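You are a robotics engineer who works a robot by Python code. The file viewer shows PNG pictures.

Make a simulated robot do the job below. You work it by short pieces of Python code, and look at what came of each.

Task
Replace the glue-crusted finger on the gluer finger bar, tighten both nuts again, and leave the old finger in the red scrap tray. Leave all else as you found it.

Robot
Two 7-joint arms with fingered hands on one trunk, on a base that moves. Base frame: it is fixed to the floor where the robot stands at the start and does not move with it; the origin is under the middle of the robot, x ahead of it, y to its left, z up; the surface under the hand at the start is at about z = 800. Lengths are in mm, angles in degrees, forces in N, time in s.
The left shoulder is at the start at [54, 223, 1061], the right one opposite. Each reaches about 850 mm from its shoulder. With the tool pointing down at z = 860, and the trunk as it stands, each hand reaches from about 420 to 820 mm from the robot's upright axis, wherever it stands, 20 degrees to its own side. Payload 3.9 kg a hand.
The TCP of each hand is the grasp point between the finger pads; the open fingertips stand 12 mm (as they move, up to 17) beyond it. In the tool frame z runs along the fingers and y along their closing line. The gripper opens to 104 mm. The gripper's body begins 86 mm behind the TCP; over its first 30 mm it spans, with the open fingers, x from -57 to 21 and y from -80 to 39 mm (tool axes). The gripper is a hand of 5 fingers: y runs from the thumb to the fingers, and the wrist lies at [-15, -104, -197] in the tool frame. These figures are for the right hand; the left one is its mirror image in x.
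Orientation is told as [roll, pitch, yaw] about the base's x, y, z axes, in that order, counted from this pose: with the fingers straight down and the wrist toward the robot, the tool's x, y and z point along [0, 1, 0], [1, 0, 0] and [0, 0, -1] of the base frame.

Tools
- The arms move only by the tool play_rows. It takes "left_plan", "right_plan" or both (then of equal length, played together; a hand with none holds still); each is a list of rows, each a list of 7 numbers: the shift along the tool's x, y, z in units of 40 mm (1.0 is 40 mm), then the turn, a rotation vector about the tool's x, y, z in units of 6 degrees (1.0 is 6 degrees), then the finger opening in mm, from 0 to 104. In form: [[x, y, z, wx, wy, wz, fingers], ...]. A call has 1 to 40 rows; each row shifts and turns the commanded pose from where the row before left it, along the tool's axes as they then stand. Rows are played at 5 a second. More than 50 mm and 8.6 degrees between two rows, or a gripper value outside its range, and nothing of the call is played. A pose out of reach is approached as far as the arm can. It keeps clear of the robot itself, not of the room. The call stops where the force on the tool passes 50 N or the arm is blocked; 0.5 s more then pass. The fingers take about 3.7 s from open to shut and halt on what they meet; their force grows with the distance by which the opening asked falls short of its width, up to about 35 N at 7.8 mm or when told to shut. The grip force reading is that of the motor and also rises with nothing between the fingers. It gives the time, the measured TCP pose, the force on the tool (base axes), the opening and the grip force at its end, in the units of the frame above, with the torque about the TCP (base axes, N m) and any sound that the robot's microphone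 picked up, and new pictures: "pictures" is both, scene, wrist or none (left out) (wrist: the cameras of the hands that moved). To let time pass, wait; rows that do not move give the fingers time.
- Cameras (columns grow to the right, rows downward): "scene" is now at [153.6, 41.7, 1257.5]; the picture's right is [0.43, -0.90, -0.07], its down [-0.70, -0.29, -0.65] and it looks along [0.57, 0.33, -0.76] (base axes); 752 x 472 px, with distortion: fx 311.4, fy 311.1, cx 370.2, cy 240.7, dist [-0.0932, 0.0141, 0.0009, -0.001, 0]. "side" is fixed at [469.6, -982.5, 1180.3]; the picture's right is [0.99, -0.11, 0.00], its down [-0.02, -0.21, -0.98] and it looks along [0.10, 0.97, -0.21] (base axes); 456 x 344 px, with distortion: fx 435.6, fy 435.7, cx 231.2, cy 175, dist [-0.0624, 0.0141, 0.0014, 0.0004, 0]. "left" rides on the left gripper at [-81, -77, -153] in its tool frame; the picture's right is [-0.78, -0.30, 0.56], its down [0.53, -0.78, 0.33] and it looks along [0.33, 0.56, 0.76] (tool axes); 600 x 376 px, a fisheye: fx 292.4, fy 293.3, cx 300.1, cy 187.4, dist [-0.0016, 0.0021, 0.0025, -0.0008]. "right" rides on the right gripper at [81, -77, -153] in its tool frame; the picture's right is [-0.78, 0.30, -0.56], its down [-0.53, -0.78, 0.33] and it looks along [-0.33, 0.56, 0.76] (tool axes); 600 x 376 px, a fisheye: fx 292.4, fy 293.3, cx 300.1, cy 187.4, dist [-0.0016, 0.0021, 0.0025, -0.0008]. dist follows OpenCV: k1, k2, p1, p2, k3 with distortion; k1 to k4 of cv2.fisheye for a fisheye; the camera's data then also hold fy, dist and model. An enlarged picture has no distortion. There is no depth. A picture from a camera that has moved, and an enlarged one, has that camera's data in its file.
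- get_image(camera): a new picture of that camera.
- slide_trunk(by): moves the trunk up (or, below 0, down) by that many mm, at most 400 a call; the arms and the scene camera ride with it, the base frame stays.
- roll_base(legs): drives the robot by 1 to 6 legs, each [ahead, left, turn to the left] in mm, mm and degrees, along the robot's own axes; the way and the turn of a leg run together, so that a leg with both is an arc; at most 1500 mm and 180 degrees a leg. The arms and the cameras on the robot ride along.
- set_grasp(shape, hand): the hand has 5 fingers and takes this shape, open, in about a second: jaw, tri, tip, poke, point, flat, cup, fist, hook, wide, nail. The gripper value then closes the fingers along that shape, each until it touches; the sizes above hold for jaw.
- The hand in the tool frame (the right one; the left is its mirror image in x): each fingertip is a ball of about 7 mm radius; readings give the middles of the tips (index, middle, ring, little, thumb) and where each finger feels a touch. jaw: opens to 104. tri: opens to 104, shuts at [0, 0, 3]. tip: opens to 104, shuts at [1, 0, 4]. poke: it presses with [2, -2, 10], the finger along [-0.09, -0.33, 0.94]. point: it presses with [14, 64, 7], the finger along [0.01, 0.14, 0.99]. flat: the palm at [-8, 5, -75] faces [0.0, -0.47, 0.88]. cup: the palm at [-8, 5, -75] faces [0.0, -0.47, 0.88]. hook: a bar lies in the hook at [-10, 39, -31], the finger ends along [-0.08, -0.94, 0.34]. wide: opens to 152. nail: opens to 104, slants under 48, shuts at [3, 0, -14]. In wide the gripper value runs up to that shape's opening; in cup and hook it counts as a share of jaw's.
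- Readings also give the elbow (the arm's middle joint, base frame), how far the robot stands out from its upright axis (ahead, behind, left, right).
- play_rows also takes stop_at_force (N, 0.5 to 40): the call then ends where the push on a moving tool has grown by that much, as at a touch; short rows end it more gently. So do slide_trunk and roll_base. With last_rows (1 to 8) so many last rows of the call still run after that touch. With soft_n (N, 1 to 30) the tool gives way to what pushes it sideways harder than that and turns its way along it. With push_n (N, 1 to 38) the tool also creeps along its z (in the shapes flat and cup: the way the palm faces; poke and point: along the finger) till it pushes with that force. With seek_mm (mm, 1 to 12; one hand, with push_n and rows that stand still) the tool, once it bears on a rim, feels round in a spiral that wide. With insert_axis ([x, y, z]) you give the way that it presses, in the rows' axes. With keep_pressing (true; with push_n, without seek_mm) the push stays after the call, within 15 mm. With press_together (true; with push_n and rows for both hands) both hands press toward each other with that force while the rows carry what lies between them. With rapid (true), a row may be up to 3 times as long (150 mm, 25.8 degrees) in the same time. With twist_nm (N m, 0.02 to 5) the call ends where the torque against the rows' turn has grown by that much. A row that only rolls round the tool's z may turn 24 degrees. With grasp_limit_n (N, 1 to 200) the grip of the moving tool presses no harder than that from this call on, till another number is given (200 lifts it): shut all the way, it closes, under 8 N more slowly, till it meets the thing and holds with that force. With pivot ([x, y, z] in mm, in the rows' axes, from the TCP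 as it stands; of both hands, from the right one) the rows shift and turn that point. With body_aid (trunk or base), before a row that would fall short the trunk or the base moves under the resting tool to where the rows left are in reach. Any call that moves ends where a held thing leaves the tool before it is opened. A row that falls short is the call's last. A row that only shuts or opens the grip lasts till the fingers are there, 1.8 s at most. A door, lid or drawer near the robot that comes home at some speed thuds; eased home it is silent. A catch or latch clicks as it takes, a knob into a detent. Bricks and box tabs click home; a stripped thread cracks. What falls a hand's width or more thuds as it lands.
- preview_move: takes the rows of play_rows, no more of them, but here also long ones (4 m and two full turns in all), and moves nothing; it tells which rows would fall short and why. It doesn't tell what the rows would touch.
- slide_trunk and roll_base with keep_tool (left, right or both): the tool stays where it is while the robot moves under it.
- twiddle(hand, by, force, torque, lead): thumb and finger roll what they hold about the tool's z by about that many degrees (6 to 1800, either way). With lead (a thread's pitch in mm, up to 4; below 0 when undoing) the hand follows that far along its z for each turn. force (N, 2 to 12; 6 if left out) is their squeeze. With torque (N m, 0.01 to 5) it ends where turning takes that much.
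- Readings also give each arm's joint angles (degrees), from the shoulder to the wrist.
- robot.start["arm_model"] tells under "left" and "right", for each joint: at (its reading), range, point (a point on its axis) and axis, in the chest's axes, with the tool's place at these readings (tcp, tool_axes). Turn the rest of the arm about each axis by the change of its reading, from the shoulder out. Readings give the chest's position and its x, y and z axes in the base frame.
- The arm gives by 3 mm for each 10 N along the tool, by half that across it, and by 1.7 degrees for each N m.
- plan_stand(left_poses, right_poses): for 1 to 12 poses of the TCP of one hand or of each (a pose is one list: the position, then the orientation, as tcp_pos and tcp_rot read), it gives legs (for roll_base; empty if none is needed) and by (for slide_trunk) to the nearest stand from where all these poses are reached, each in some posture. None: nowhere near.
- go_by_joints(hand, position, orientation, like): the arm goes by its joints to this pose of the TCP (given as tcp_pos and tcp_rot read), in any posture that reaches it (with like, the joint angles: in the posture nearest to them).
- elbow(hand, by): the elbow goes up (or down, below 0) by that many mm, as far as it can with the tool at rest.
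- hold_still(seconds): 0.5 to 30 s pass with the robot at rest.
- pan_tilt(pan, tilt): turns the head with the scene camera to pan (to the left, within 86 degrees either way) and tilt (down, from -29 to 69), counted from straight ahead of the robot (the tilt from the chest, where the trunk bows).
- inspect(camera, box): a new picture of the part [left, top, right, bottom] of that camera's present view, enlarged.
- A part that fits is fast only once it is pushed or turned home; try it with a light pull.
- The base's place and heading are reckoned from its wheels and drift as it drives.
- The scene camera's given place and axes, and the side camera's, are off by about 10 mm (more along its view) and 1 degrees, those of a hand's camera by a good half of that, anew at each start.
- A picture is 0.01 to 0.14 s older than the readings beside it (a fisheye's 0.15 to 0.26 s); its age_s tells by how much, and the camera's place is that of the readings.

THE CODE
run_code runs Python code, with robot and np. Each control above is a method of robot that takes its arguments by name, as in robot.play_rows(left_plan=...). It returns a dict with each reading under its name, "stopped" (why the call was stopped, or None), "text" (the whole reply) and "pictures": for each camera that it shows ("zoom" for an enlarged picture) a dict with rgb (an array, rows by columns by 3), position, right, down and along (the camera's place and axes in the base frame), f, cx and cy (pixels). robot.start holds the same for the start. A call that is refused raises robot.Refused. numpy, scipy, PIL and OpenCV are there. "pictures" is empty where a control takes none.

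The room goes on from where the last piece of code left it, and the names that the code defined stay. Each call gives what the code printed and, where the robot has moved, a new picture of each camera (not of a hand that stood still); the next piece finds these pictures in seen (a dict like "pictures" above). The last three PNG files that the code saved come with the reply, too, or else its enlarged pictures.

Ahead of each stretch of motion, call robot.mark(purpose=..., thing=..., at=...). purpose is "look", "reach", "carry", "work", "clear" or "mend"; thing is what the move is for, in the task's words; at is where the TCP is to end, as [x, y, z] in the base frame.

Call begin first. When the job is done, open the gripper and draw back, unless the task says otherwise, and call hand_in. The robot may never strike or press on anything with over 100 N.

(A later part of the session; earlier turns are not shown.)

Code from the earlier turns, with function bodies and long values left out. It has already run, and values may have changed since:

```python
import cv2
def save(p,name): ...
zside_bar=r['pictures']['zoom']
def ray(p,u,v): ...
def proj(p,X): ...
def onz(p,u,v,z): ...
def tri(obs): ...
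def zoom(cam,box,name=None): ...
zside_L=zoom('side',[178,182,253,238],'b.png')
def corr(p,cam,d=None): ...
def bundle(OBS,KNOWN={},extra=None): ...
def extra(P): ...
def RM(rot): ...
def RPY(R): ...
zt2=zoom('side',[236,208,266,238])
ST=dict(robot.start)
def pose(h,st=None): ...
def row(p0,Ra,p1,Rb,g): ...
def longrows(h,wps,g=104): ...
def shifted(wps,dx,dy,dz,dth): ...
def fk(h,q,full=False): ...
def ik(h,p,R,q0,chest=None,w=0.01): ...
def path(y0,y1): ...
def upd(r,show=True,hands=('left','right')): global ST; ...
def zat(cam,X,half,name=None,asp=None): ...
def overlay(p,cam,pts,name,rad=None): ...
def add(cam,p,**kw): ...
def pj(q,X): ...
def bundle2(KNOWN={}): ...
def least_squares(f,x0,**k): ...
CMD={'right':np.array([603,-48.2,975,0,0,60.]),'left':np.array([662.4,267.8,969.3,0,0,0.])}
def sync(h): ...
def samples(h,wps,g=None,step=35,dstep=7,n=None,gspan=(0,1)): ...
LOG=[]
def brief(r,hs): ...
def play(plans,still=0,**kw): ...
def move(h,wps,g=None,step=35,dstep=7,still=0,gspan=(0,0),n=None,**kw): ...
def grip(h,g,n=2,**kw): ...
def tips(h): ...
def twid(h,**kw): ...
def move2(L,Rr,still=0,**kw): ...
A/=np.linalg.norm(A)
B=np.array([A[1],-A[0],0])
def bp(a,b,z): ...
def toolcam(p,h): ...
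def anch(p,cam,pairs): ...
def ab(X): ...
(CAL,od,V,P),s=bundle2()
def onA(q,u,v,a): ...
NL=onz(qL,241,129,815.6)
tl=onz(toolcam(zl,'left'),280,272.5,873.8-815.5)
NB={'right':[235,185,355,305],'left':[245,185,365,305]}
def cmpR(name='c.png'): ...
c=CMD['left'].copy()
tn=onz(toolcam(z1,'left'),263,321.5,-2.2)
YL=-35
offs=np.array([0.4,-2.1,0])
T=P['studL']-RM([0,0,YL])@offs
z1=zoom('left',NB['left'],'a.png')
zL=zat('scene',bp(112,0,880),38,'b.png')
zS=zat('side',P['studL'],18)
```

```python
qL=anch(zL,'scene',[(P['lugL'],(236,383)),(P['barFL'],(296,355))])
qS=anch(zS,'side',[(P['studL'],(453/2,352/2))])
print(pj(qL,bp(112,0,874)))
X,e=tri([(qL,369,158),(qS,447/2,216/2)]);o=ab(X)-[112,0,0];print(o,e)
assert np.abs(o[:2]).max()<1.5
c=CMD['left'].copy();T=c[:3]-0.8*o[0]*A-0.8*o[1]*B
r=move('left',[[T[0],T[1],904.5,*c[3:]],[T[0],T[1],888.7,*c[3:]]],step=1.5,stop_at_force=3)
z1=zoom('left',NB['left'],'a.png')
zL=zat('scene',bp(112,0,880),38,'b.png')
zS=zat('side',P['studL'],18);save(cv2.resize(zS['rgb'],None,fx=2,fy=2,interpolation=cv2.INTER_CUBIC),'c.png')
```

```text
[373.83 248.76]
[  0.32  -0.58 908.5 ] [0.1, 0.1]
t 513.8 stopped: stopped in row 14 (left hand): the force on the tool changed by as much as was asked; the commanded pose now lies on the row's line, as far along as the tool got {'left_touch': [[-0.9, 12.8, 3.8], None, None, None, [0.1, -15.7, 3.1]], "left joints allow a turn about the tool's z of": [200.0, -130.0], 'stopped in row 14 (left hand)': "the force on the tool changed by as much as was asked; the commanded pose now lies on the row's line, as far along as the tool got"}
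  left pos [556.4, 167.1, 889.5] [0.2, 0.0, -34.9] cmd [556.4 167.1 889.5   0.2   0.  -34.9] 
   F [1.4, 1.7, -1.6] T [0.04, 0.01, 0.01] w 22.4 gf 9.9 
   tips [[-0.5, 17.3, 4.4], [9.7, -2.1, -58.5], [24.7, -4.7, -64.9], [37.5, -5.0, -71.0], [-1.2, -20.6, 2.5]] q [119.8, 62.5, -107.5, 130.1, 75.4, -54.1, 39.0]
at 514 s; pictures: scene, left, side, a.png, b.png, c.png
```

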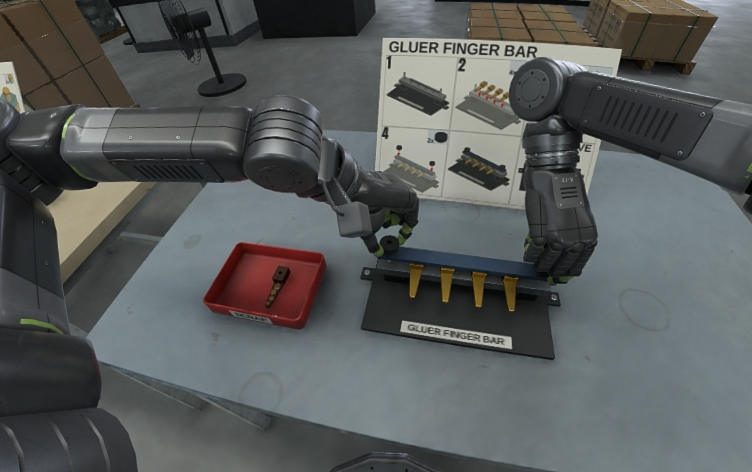

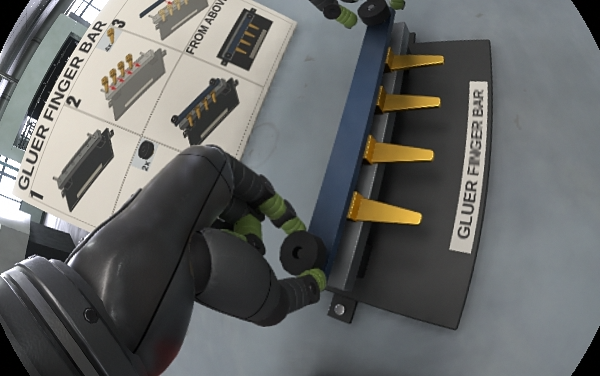

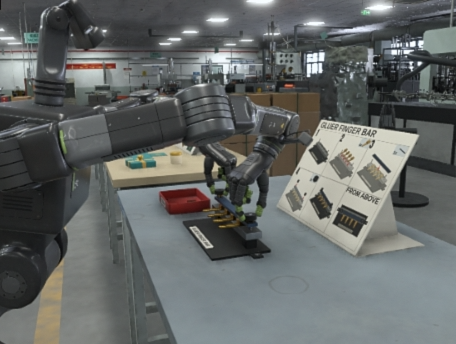

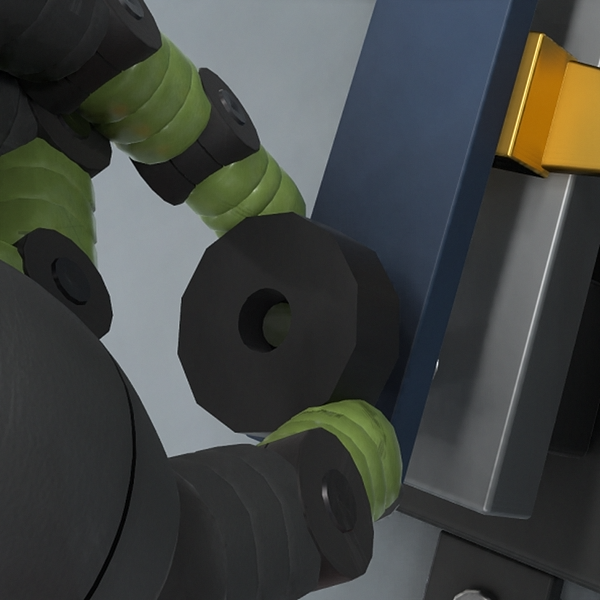

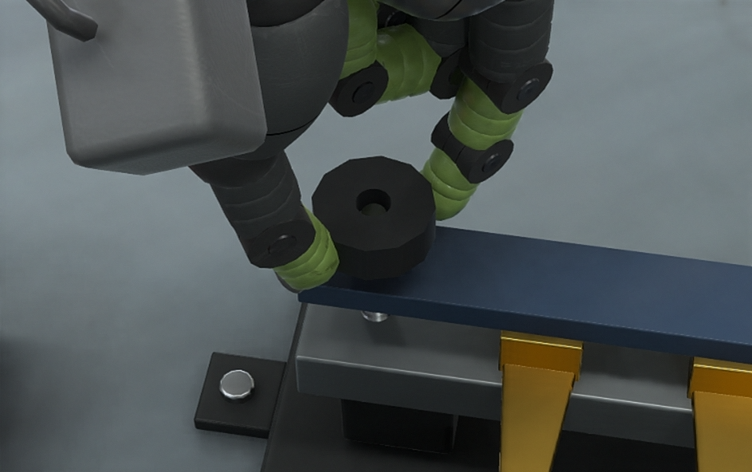

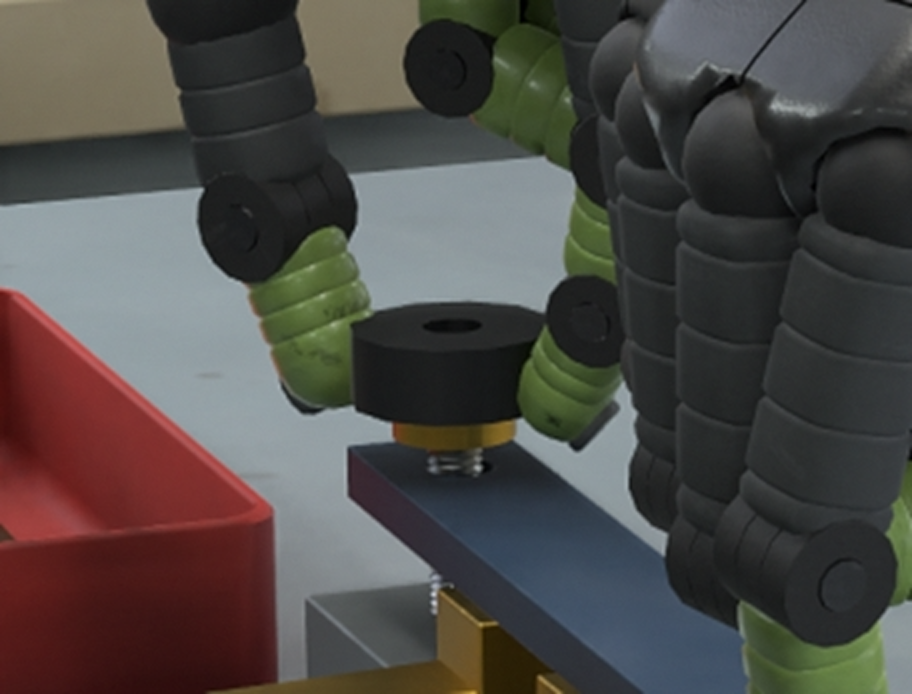

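```python
robot.mark(purpose='work',thing='left nut (tighten)',at=[float(P['studL'][0]),float(P['studL'][1]),885.5])
r=twid('left',by=1300,lead=1.25,force=8,torque=0.15)
def cmpL(name='c.png'):
    z=zoom('side',[178,182,253,238])
    save(cv2.resize(np.hstack([zside_L['rgb'][20:200,160:340],z['rgb'][20:200,160:340]]),None,fx=4,fy=4,interpolation=cv2.INTER_CUBIC),name)
z1=zoom('left',NB['left'],'a.png');cmpL('b.png');cmpR('c.png')
```

```text
t 573.1 stopped: None {'fingers rolled': 1160.0, 'strokes': 30}
  left pos [555.0, 168.1, 887.6] [0.2, 0.0, -34.9] cmd [556.4 167.1 889.5   0.2   0.  -34.9] 
   F [-0.8, -0.1, 0.3] T [0.02, 0.01, 0.01] w 30.1 gf 0.2 
   tips [[-9.1, 19.2, 3.7], [7.3, -3.0, -49.5], [25.3, -6.2, -59.0], [36.0, -7.2, -65.4], [8.0, -22.9, 3.0]] q [119.4, 62.6, -107.5, 130.1, 74.9, -54.0, 39.1]
at 573 s; pictures: scene, left, side, a.png, b.png, c.png
```

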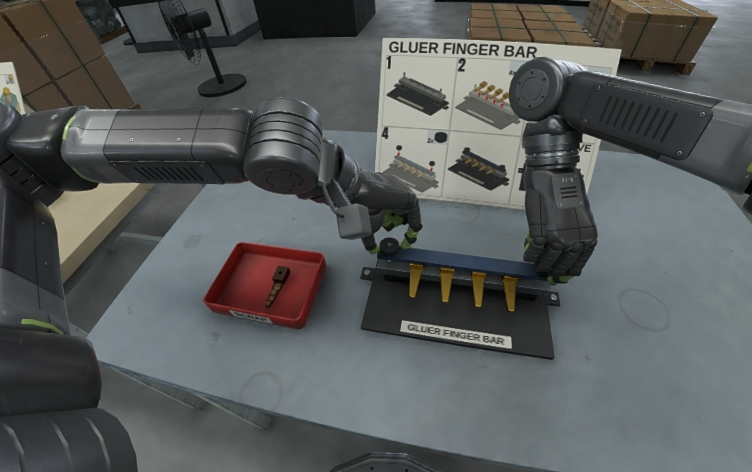

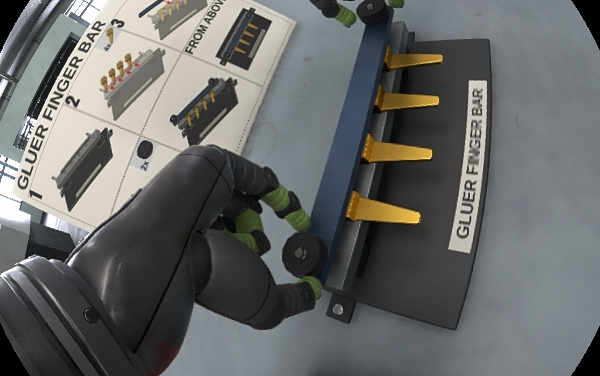

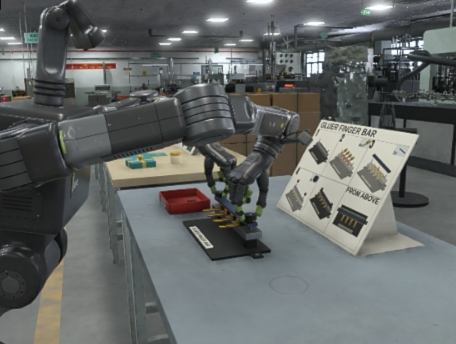

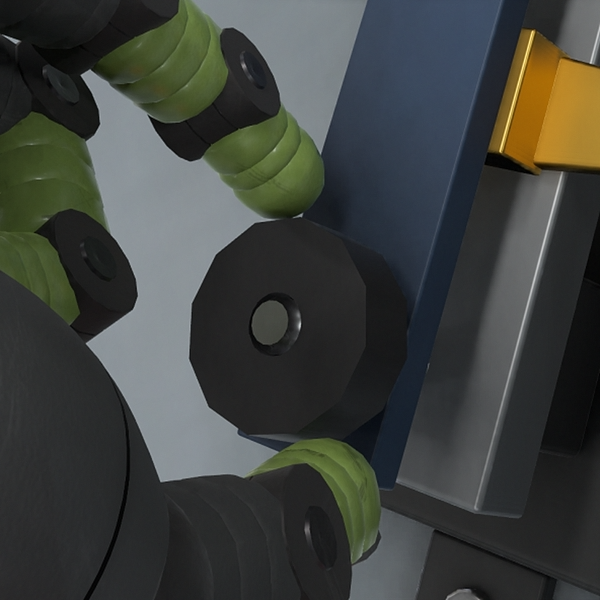

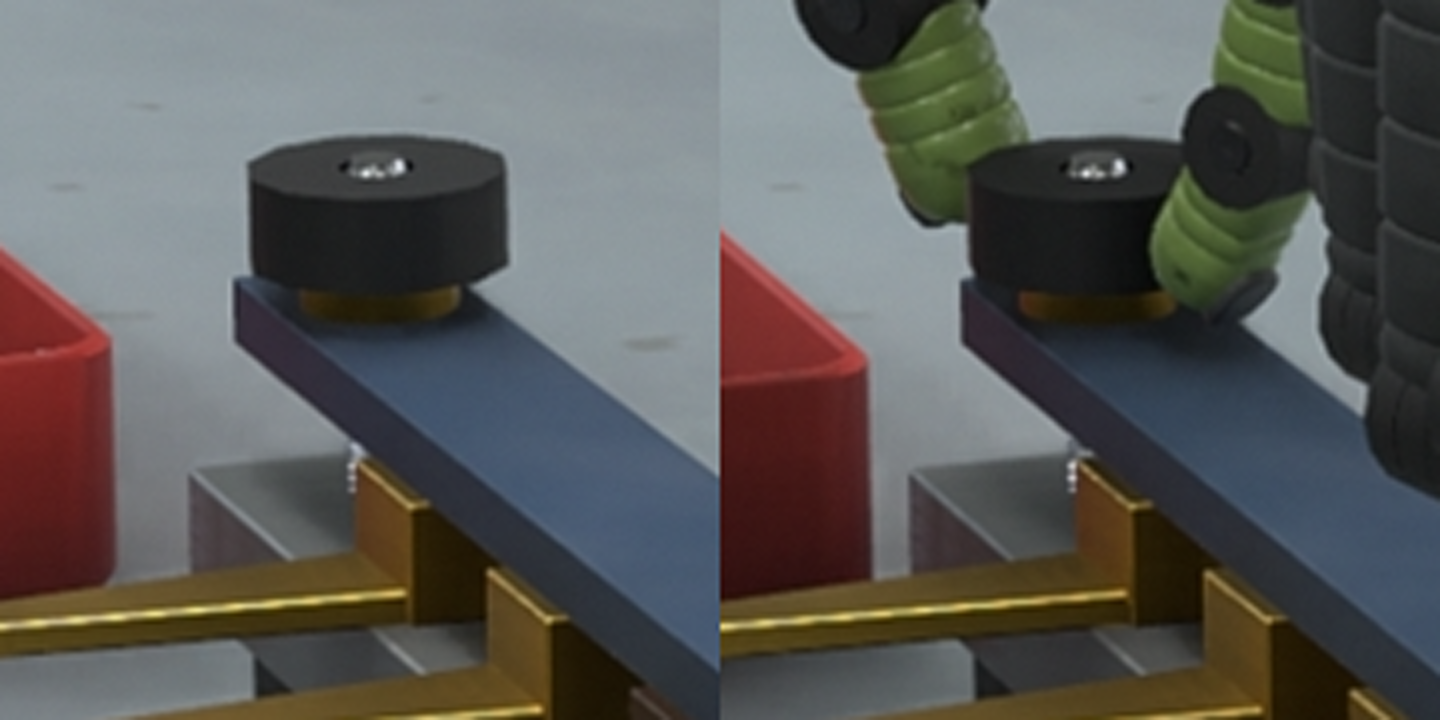

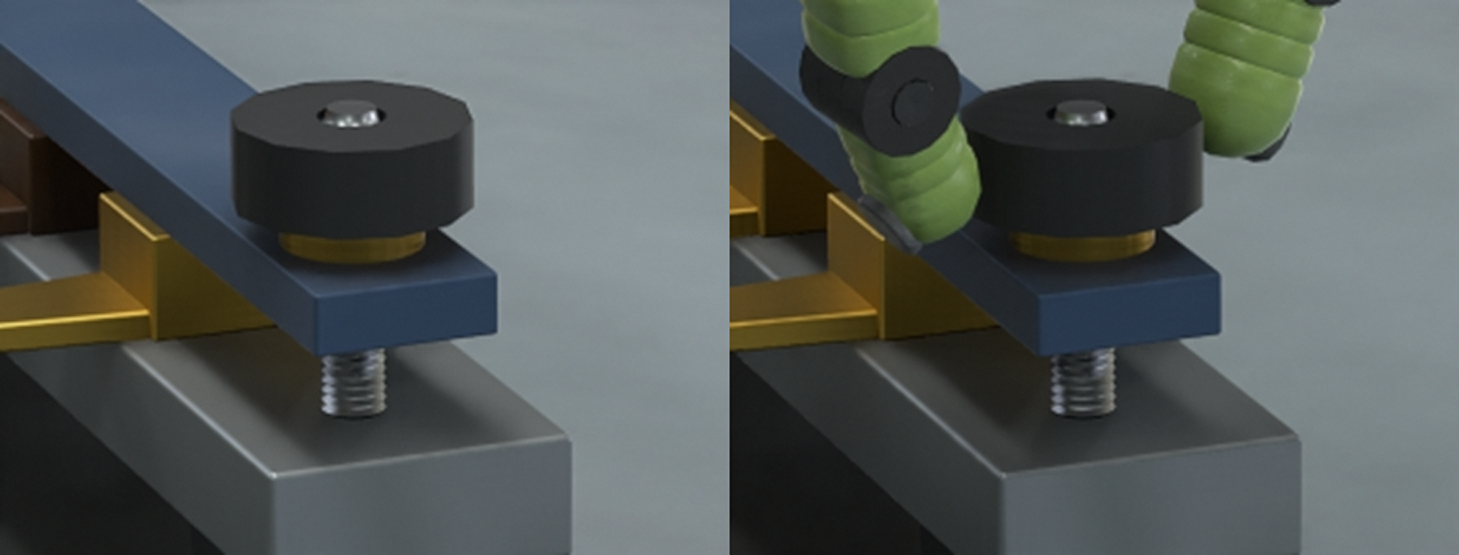

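```python
tl=onz(toolcam(z1,'left'),275,324,0.3);print(tl)
robot.mark(purpose='work',thing='both nuts (tighten)',at=[float(P['studR'][0]),float(P['studR'][1]),886])
CMD['left']=np.array([555.3,167.9,887.3,0.2,0,-34.9])
CMD['right']=np.r_[np.mean([l['right_tcp_pos'] for l in LOG[-5:]],0),0.1,-0.1,210.6];print(CMD['right'])
c=CMD['right']
r=move2(dict(wps=[[554.8,168.4,885.7,0.2,0,-34.9]],g=35,step=1.5),dict(wps=[[c[0],c[1],886,*c[3:]]],step=1.5))
r=play({'left':([],CMD['left'],0),'right':([],CMD['right'],0)},3,grasp_limit_n=26)
zr0=zoom('right',NB['right'],'a.png');zl0=zoom('left',NB['left'],'b.png')
```

```text
[ 1.08 -1.42  0.3 ]
[605.62 -48.4  888.22   0.1   -0.1  210.6 ]
t 574.3 stopped: None {"left joints allow a turn about the tool's z of": [200.0, -130.0], "right joints allow a turn about the tool's z of": [150.0, -20.0]}
  left pos [556.1, 166.6, 885.2] [0.2, 0.0, -34.9] cmd [554.8 168.4 885.7   0.2   0.  -34.9] 
   F [0.1, 0.2, 0.6] T [0.01, -0.01, -0.02] w 36.4 gf 0.1 
   tips [[-0.9, 25.0, 4.1], [8.0, -4.3, -47.5], [25.6, -7.1, -55.3], [36.3, -7.3, -61.0], [-0.1, -25.2, 2.4]] q [119.0, 62.5, -107.6, 130.2, 74.4, -53.8, 39.4]
  right pos [605.8, -49.0, 885.3] [0.1, -0.1, -149.4] cmd [605.62 -48.4  886.     0.1   -0.1  210.6 ] 
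   F [-0.4, -0.1, -0.1] T [0.0, -0.01, 0.01] w 34.9 gf 0.2 
   tips [[-0.2, 22.9, 3.4], [-9.2, -4.0, -46.7], [-25.2, -7.3, -56.4], [-36.4, -8.5, -62.3], [-0.1, -24.2, 3.1]] q [111.4, 2.2, -108.3, 60.3, 125.4, -115.0, -153.7]
t 576.2 stopped: None {'left_mean force': [-0.19, 0.4, 0.09], 'left_touch': [[-1.1, 13.3, 2.9], None, None, None, [0.0, -15.0, 3.0]], 'right_mean force': [0.4, 0.46, 0.04], 'right_touch': [[0.7, 14.9, 3.0], None, None, None, [0.3, -13.6, 2.5]], "left joints allow a turn about the tool's z of": [200.0, -130.0], "right joints allow a turn about the tool's z of": [150.0, -20.0]}
  left pos [555.5, 168.2, 884.4] [0.0, 0.1, -34.9] cmd [554.8 168.4 885.7   0.2   0.  -34.9] 
   F [-0.8, 0.9, 0.0] T [0.01, 0.02, 0.08] w 23.0 gf 26.0 
   tips [[-1.3, 16.6, 3.1], [7.8, -4.4, -57.9], [24.1, -7.9, -64.4], [36.0, -5.8, -68.7], [-1.2, -20.7, 3.4]] q [119.0, 62.6, -107.7, 130.2, 74.3, -53.9, 39.5]
  right pos [606.1, -48.5, 885.3] [0.1, -0.1, -149.5] cmd [605.62 -48.4  886.     0.1   -0.1  210.6 ] 
   F [0.9, 0.7, -0.3] T [-0.01, -0.01, -0.06] w 23.4 gf 26.0 
   tips [[0.6, 17.7, 2.7], [-7.8, -3.8, -56.9], [-24.7, -6.3, -63.6], [-36.9, -6.5, -68.9], [0.9, -17.9, 2.9]] q [111.4, 2.2, -108.2, 60.3, 125.4, -114.9, -153.6]
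at 576 s; pictures: scene, right, left, side, a.png, b.png
```

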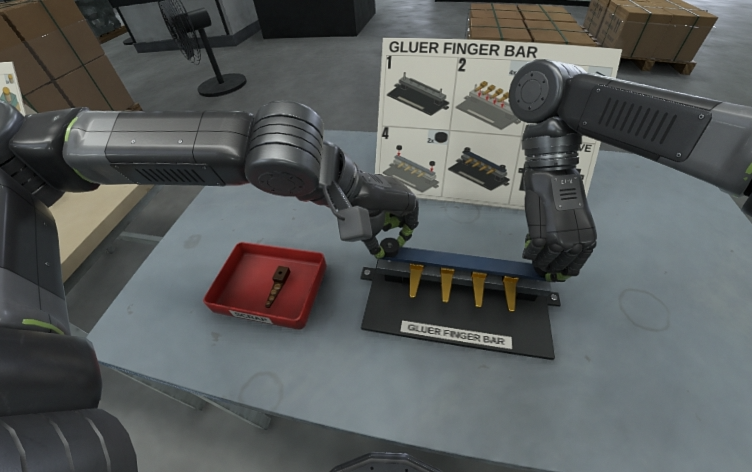

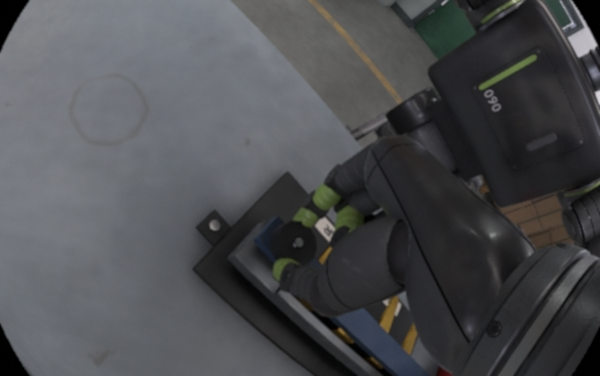

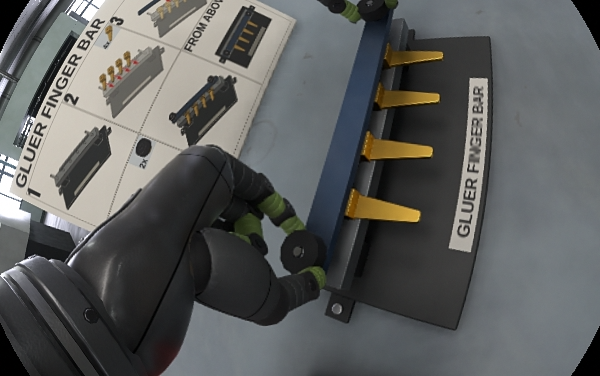

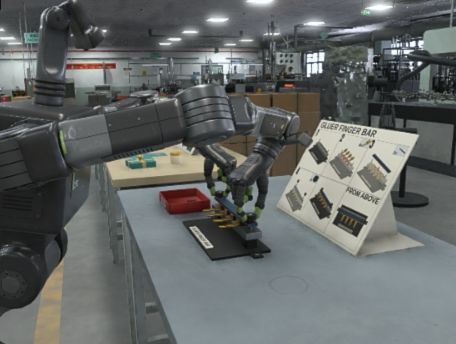

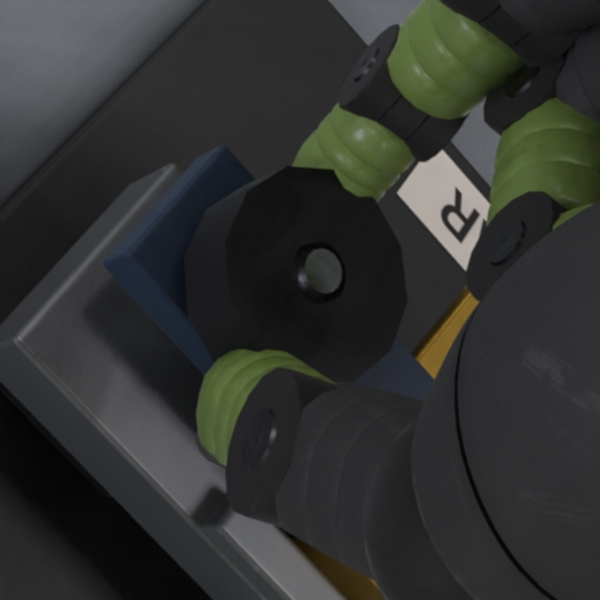

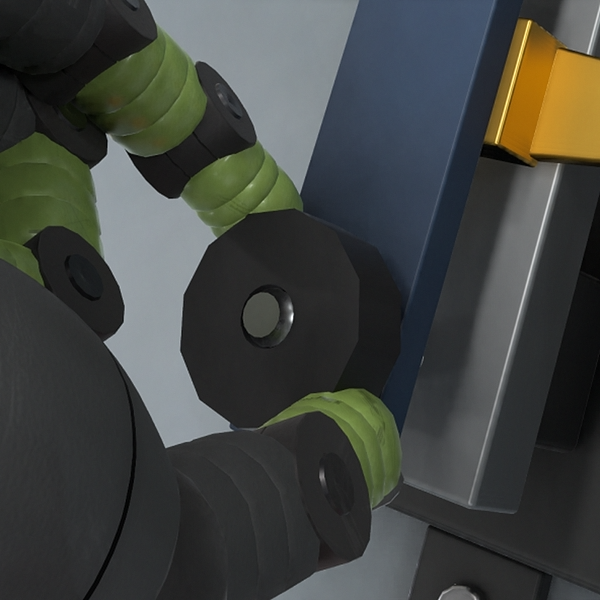

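```python
def tighten(h,deg,tw,off=(0,0,0),dstep=3):
    c=CMD[h].copy();off=np.array(off,float);axp=c[:3]+RM(c[3:])@off
    def at(d): return [*(axp-RM([c[3],c[4],c[5]-d])@off-[0,0,d/360*1.25]),c[3],c[4],c[5]-d]
    r=move(h,[at(deg/2),at(deg)],dstep=dstep,twist_nm=tw)
    d=(c[5]-r[h+'_tcp_rot'][2]+180)%360-180
    if r['stopped']: CMD[h]=np.array(at(d))
    print('turned',round(d,1),[l for l in r['text'].split('\n') if 'sound' in l or 'hear' in l]);return r
r=tighten('right',60,0.2,(0,0.5,0))
r=tighten('left',30,0.15,(0,-0.8,0))
zr1=zoom('right',NB['right']);zl1=zoom('left',NB['left']);save(np.hstack([zr1['rgb'],zl1['rgb']]),'a.png');cmpR('c.png')
```

```text
t 581.1 stopped: None {'left_touch': [[-1.0, 13.2, 3.0], None, None, None, [-0.4, -14.9, 3.2]], 'right_touch': [[0.1, 13.6, 3.2], None, None, None, [0.1, -14.5, 3.6]], "right joints allow a turn about the tool's z of": [90.0, -80.0]}
  right pos [607.3, -48.7, 885.9] [0.1, -0.2, 150.7] cmd [605.63 -48.9  885.79   0.1   -0.1  150.6 ] 
   F [3.4, 0.0, 0.4] T [-0.03, -0.04, 0.14] w 22.2 gf 26.5 
   tips [[-0.1, 16.8, 3.0], [-7.8, -2.3, -58.6], [-25.1, -4.5, -64.8], [-37.4, -4.7, -71.1], [1.5, -19.2, 3.3]] q [111.0, 16.5, -107.3, 67.5, 142.2, -91.1, -104.9]
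turned 59.9 []
t 584.2 stopped: stopped in row 10 (left hand): the torque grew by the amount asked; the commanded pose is now the measured one {'left_touch': [[-0.2, 13.0, 3.6], None, None, None, [-1.6, -15.1, 1.9]], 'right_touch': [[-0.3, 14.9, 2.9], None, None, None, [-0.6, -13.5, 2.6]], "left joints allow a turn about the tool's z of": [180.0, -150.0], 'stopped in row 10 (left hand)': 'the torque grew by the amount asked; the commanded pose is now the measured one'}
  left pos [552.7, 166.9, 884.2] [-0.3, -0.2, -57.4] cmd [552.7 166.9 884.2  -0.3  -0.2 -57.4] 
   F [-4.1, -0.8, 0.9] T [-0.01, 0.03, 0.24] w 23.0 gf 25.7 
   tips [[0.4, 15.3, 3.2], [8.0, -2.7, -58.1], [24.6, -4.6, -65.4], [37.4, -5.3, -70.4], [-3.4, -19.3, 2.2]] q [115.4, 64.0, -104.9, 123.1, 95.8, -48.9, 0.9]
turned 22.5 []
at 584 s; pictures: scene, right, left, side, a.png, c.png
```

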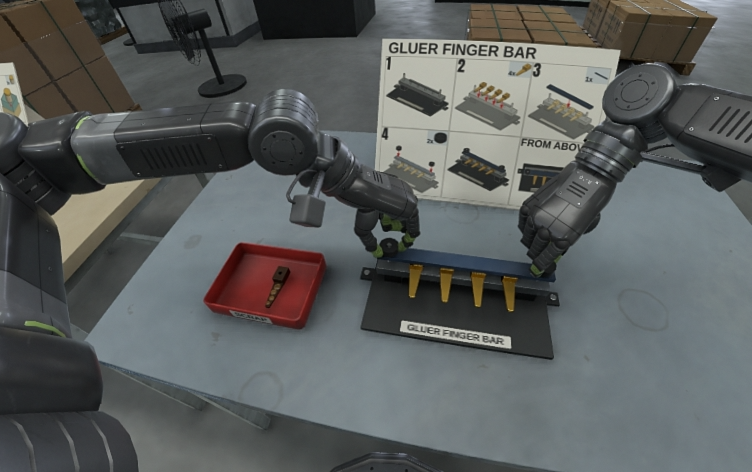

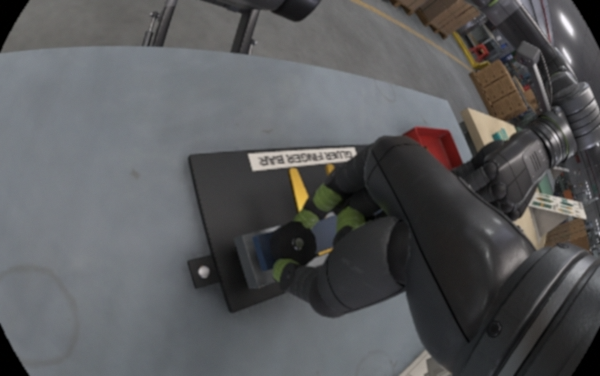

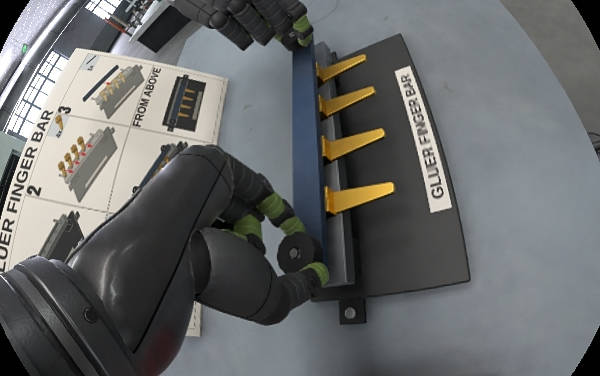

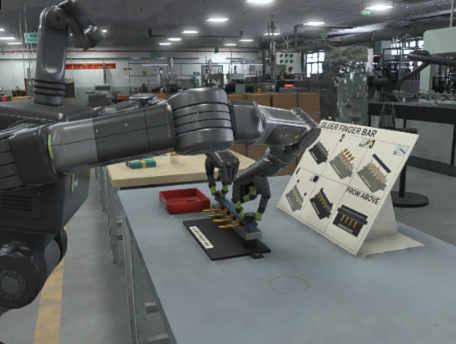

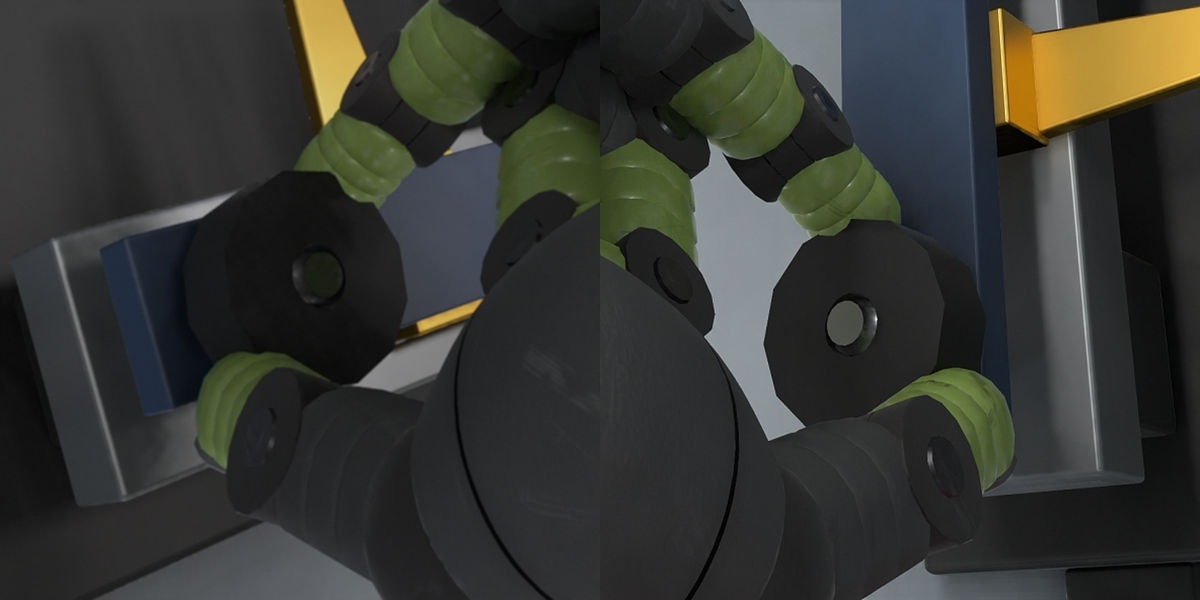

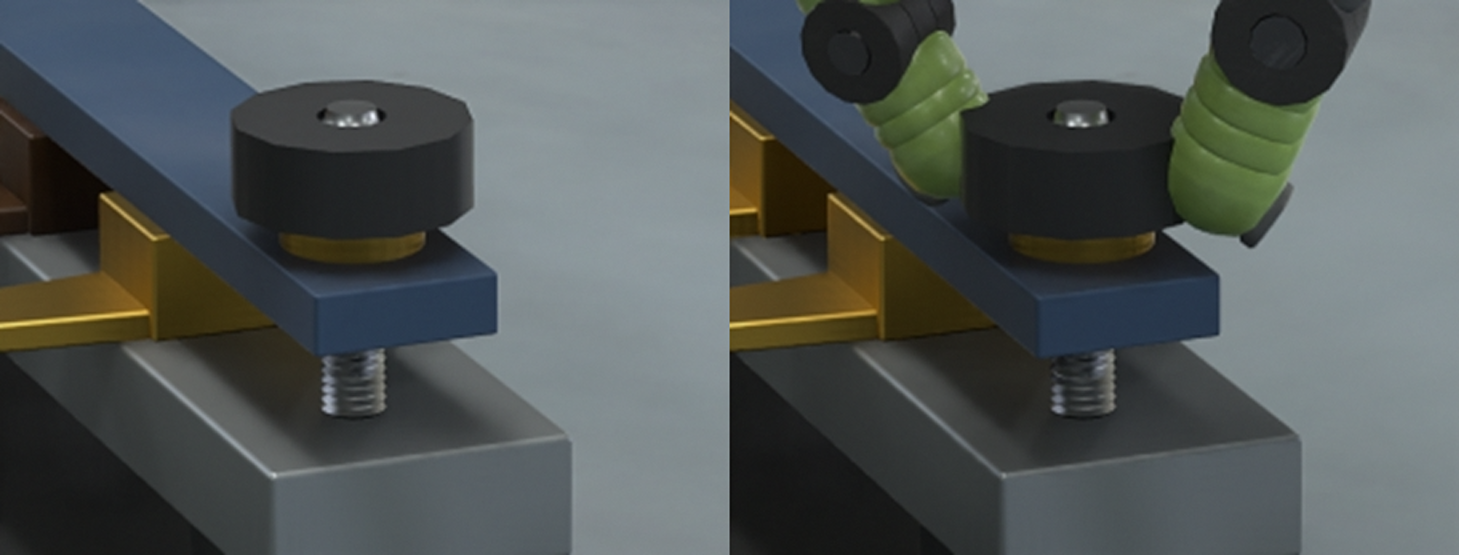

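```python
print(ST['right_torque'],ST['left_torque'])
r=tighten('right',45,0.13,(0,0,0),dstep=2.5)
print(ST['right_torque'],ST['left_torque'])
zr2=zoom('right',NB['right']);save(np.hstack([zr1['rgb'],zr2['rgb']]),'a.png');cmpR('c.png')
```

```text
[-0.04, -0.03, 0.08] [-0.01, 0.03, 0.24]
t 589.7 stopped: stopped in row 16 (right hand): the torque grew by the amount asked; the commanded pose is now the measured one {'left_touch': [[0.4, 11.5, 2.8], None, None, None, [1.9, -15.0, 2.4]], 'right_touch': [[0.9, 14.5, 4.2], None, None, None, [0.7, -14.3, 2.0]], "right joints allow a turn about the tool's z of": [70.0, -110.0], 'stopped in row 16 (right hand)': 'the torque grew by the amount asked; the commanded pose is now the measured one'}
  right pos [607.7, -49.3, 886.5] [0.1, 0.1, 119.2] cmd [607.7 -49.3 886.5   0.1   0.1 119.2] 
   F [2.1, -0.8, 0.4] T [0.02, -0.04, 0.16] w 22.2 gf 26.3 
   tips [[-0.5, 17.8, 3.2], [-7.8, -2.3, -58.6], [-25.1, -4.5, -64.8], [-37.4, -4.7, -71.1], [1.8, -18.0, 1.8]] q [111.3, 27.4, -105.2, 81.6, 138.4, -70.5, -76.2]
turned 31.4 []
[0.02, -0.04, 0.16] [-0.03, -0.02, 0.31]
at 590 s; pictures: scene, right, side, a.png, c.png
```

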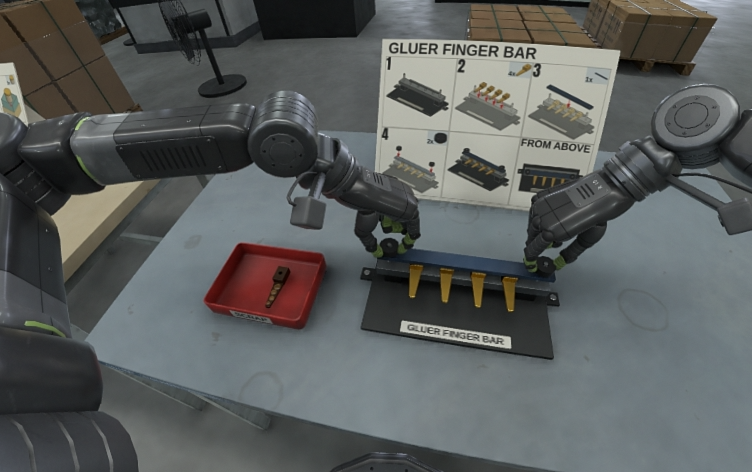

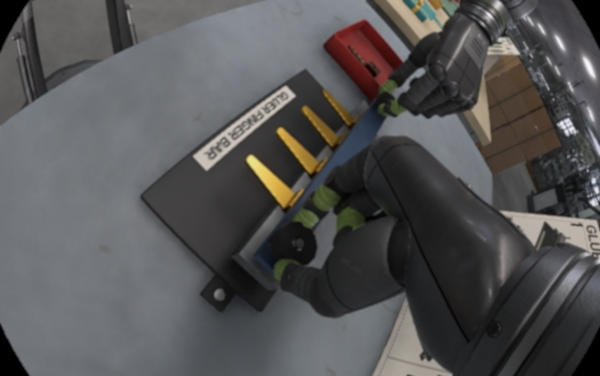

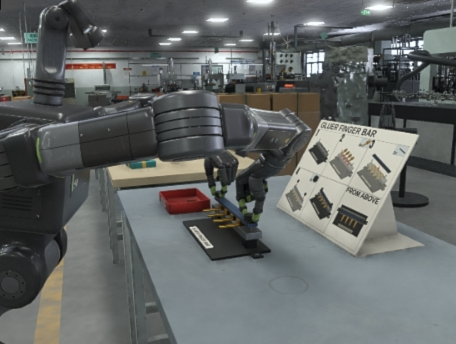

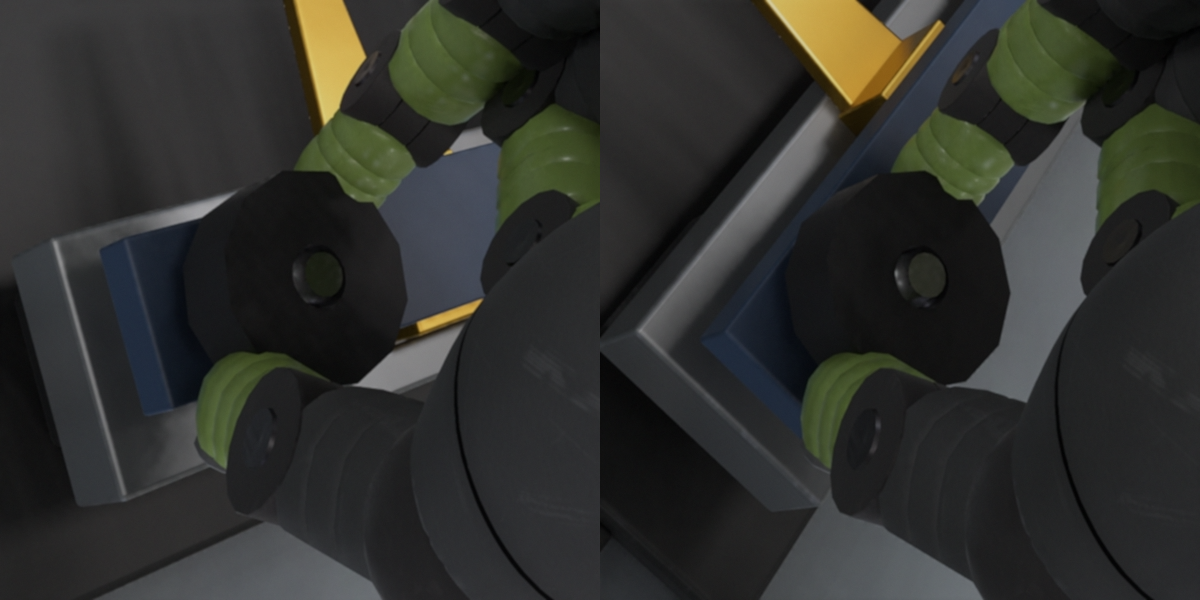

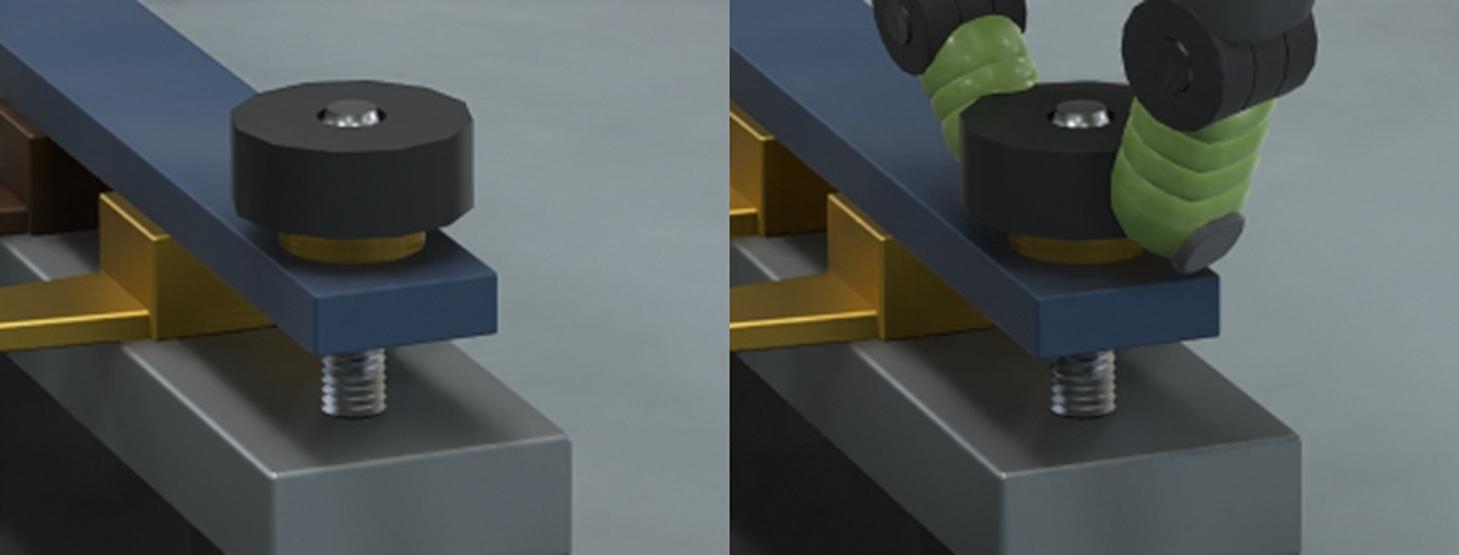

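```python
r=tighten('right',35,0.11,(0,0,0),dstep=2.5)
print(ST['right_torque'],ST['left_torque'])
zr3=zoom('right',NB['right']);save(np.hstack([zr2['rgb'],zr3['rgb']]),'a.png');cmpR('c.png')
```

```text
t 594.7 stopped: stopped in row 12 (right hand): the torque grew by the amount asked; the commanded pose is now the measured one {'left_touch': [[0.4, 12.3, 2.8], None, None, None, [3.3, -14.8, 2.4]], 'right_touch': [[0.9, 14.0, 2.4], None, None, None, [-1.3, -14.4, 1.7]], "right joints allow a turn about the tool's z of": [40.0, -140.0], 'stopped in row 12 (right hand)': 'the torque grew by the amount asked; the commanded pose is now the measured one'}
  right pos [607.5, -50.2, 886.4] [0.2, 0.1, 94.6] cmd [607.5 -50.2 886.4   0.2   0.1  94.6] 
   F [0.3, -0.4, -0.1] T [-0.03, -0.01, 0.25] w 22.3 gf 25.8 
   tips [[1.4, 17.4, 3.1], [-7.8, -2.3, -58.6], [-25.1, -4.5, -64.8], [-37.4, -4.7, -71.1], [-1.1, -17.4, 2.0]] q [116.7, 33.5, -111.0, 93.8, 133.0, -51.6, -51.2]
turned 24.6 []
[-0.03, -0.01, 0.25] [-0.04, -0.02, 0.37]
at 595 s; pictures: scene, right, side, a.png, c.png
```

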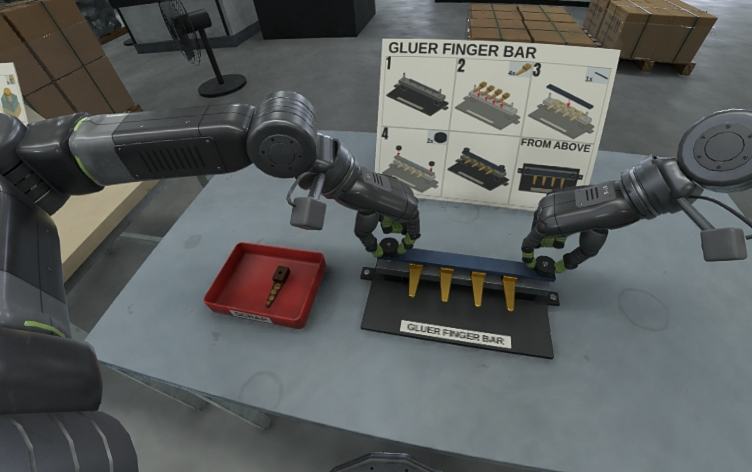

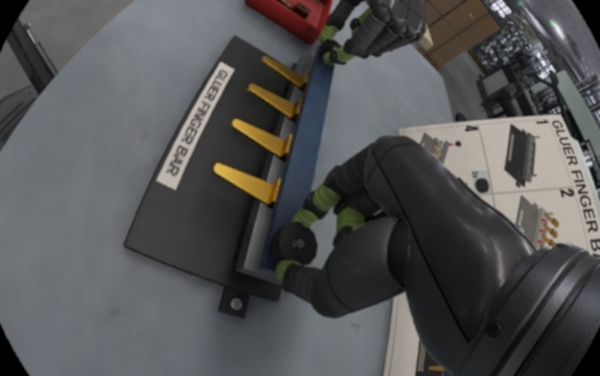

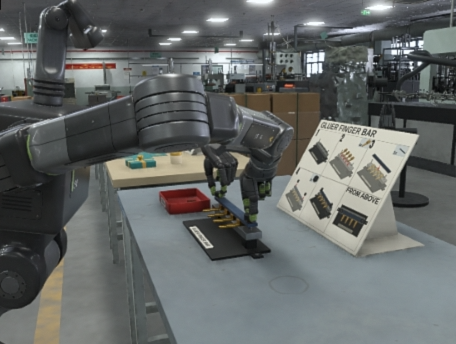

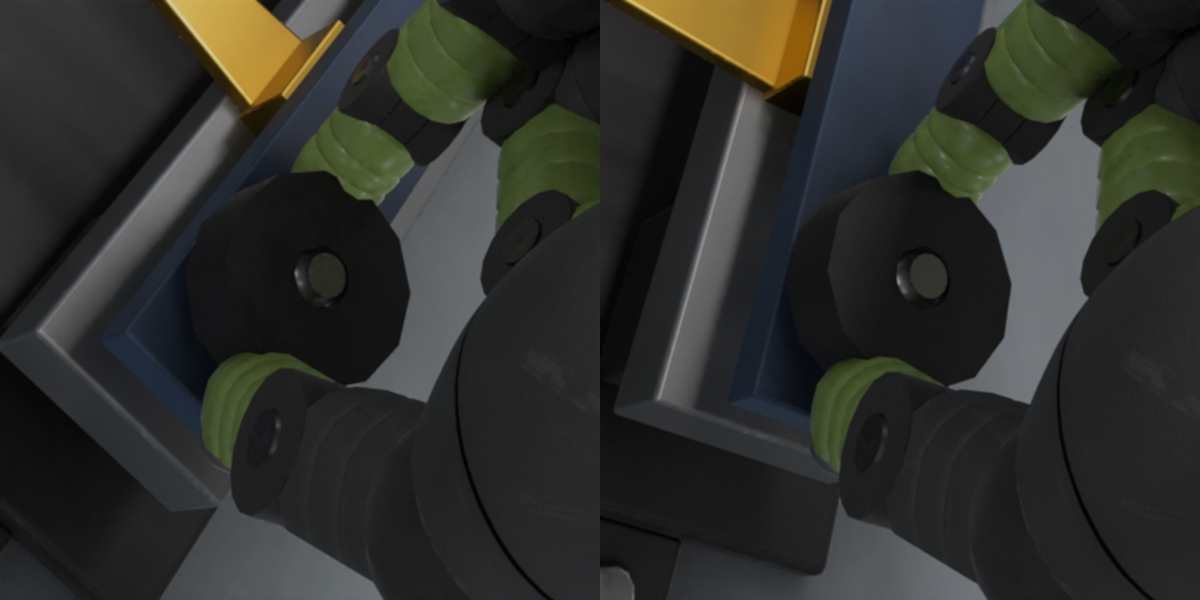

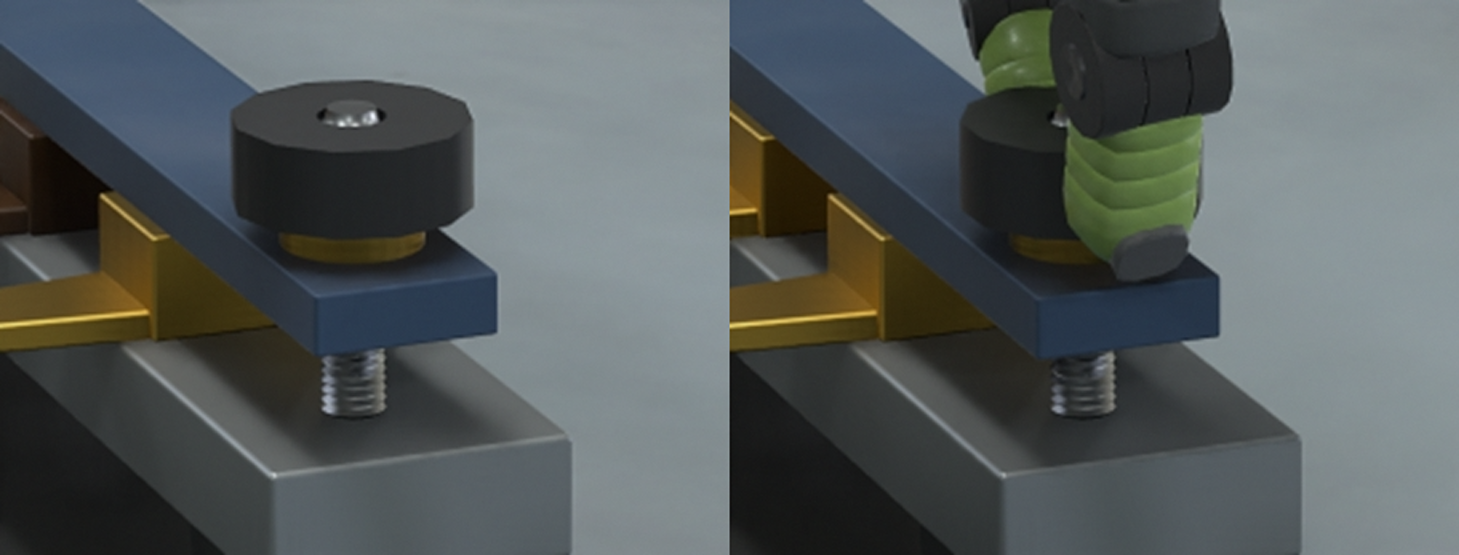

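```python
robot.mark(purpose='clear',thing='both nuts',at=[585,-170,1000])
r=play({'left':([],CMD['left'],48),'right':([],CMD['right'],48)},1)
assert not any(r.get(h+'_touch') and any(r[h+'_touch']) for h in('left','right'))
cl,cr=CMD['left'].copy(),CMD['right'].copy()
r=move2(dict(wps=[[cl[0],cl[1],925,cl[5]],[545,290,1000,-45]],g=90,gspan=(.4,1),step=25),dict(wps=[[cr[0],cr[1],925,cr[5]],[585,-170,1000,70]],g=90,gspan=(.4,1),step=25))
zb=zat('scene',bp(0,-20,865),70);zt=zat('scene',[450,350,815],60);save(np.vstack([zb['rgb'],zt['rgb']]),'a.png')
z=zoom('side',[170,180,290,270]);save(cv2.resize(np.hstack([zside_bar['rgb'],z['rgb']]),None,fx=1.6,fy=1.6,interpolation=cv2.INTER_CUBIC),'b.png')
cmpR('c.png')
print([ (l['time_s'],k,v) for l in LOG for k,v in l.items() if 'sound' in k or 'hear' in k])
```

```text
t 596.4 stopped: None {'left_mean force': [-1.28, -0.1, -0.13], 'right_mean force': [0.56, -0.02, 0.26], "left joints allow a turn about the tool's z of": [180.0, -150.0], "right joints allow a turn about the tool's z of": [40.0, -140.0]}
  left pos [550.5, 164.3, 885.2] [-0.6, -0.2, -56.9] cmd [554.57 168.18 885.62   0.2    0.   -57.4 ] 
   F [0.6, -0.2, 0.0] T [0.03, 0.01, -0.03] w 47.7 gf 0.1 
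   tips [[-0.1, 31.5, 4.3], [9.0, -3.9, -48.1], [25.4, -6.2, -57.1], [35.6, -7.7, -63.1], [-0.4, -32.2, 2.8]] q [115.5, 64.1, -104.8, 123.8, 95.4, -48.9, 2.2]
  right pos [607.6, -49.9, 886.4] [0.1, 0.0, 94.2] cmd [605.63 -48.9  885.6    0.1   -0.1   94.6 ] 
   F [0.1, 1.2, -0.7] T [0.0, 0.0, 0.03] w 48.4 gf 0.0 
   tips [[-0.4, 31.2, 4.7], [-8.4, -4.2, -46.9], [-24.7, -6.1, -56.3], [-36.5, -7.6, -62.8], [0.2, -31.6, 2.6]] q [117.0, 33.6, -111.2, 94.2, 132.8, -51.2, -50.6]
t 599.1 stopped: None {"left joints allow a turn about the tool's z of": [160.0, -180.0], "right joints allow a turn about the tool's z of": [200.0, -150.0]}
  left pos [540.6, 287.5, 998.2] [-0.8, -0.3, -44.3] cmd [ 545.  290. 1000.    0.    0.  -45.] 
   F [-0.1, -0.5, -0.4] T [0.01, -0.02, -0.02] w 88.9 gf 0.1 
   tips [[0.1, 51.4, 3.6], [9.0, -3.9, -48.1], [25.0, -6.6, -55.3], [36.6, -8.2, -62.3], [1.0, -53.4, 3.3]] q [129.4, 79.6, -96.8, 117.0, 109.5, -70.8, -4.5]
  right pos [583.4, -169.0, 999.4] [-0.3, 0.0, 69.7] cmd [ 585. -170. 1000.    0.    0.   70.] 
   F [-0.2, 0.0, 0.4] T [0.0, -0.05, 0.0] w 90.4 gf 0.1 
   tips [[-0.4, 52.4, 4.3], [-8.4, -4.2, -46.9], [-25.1, -6.8, -55.5], [-37.6, -8.0, -61.5], [-0.3, -53.3, 3.1]] q [138.8, 54.3, -116.4, 106.0, 129.3, -57.3, -27.9]
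[]
at 599 s; pictures: scene, right, left, side, a.png, b.png, c.png
```

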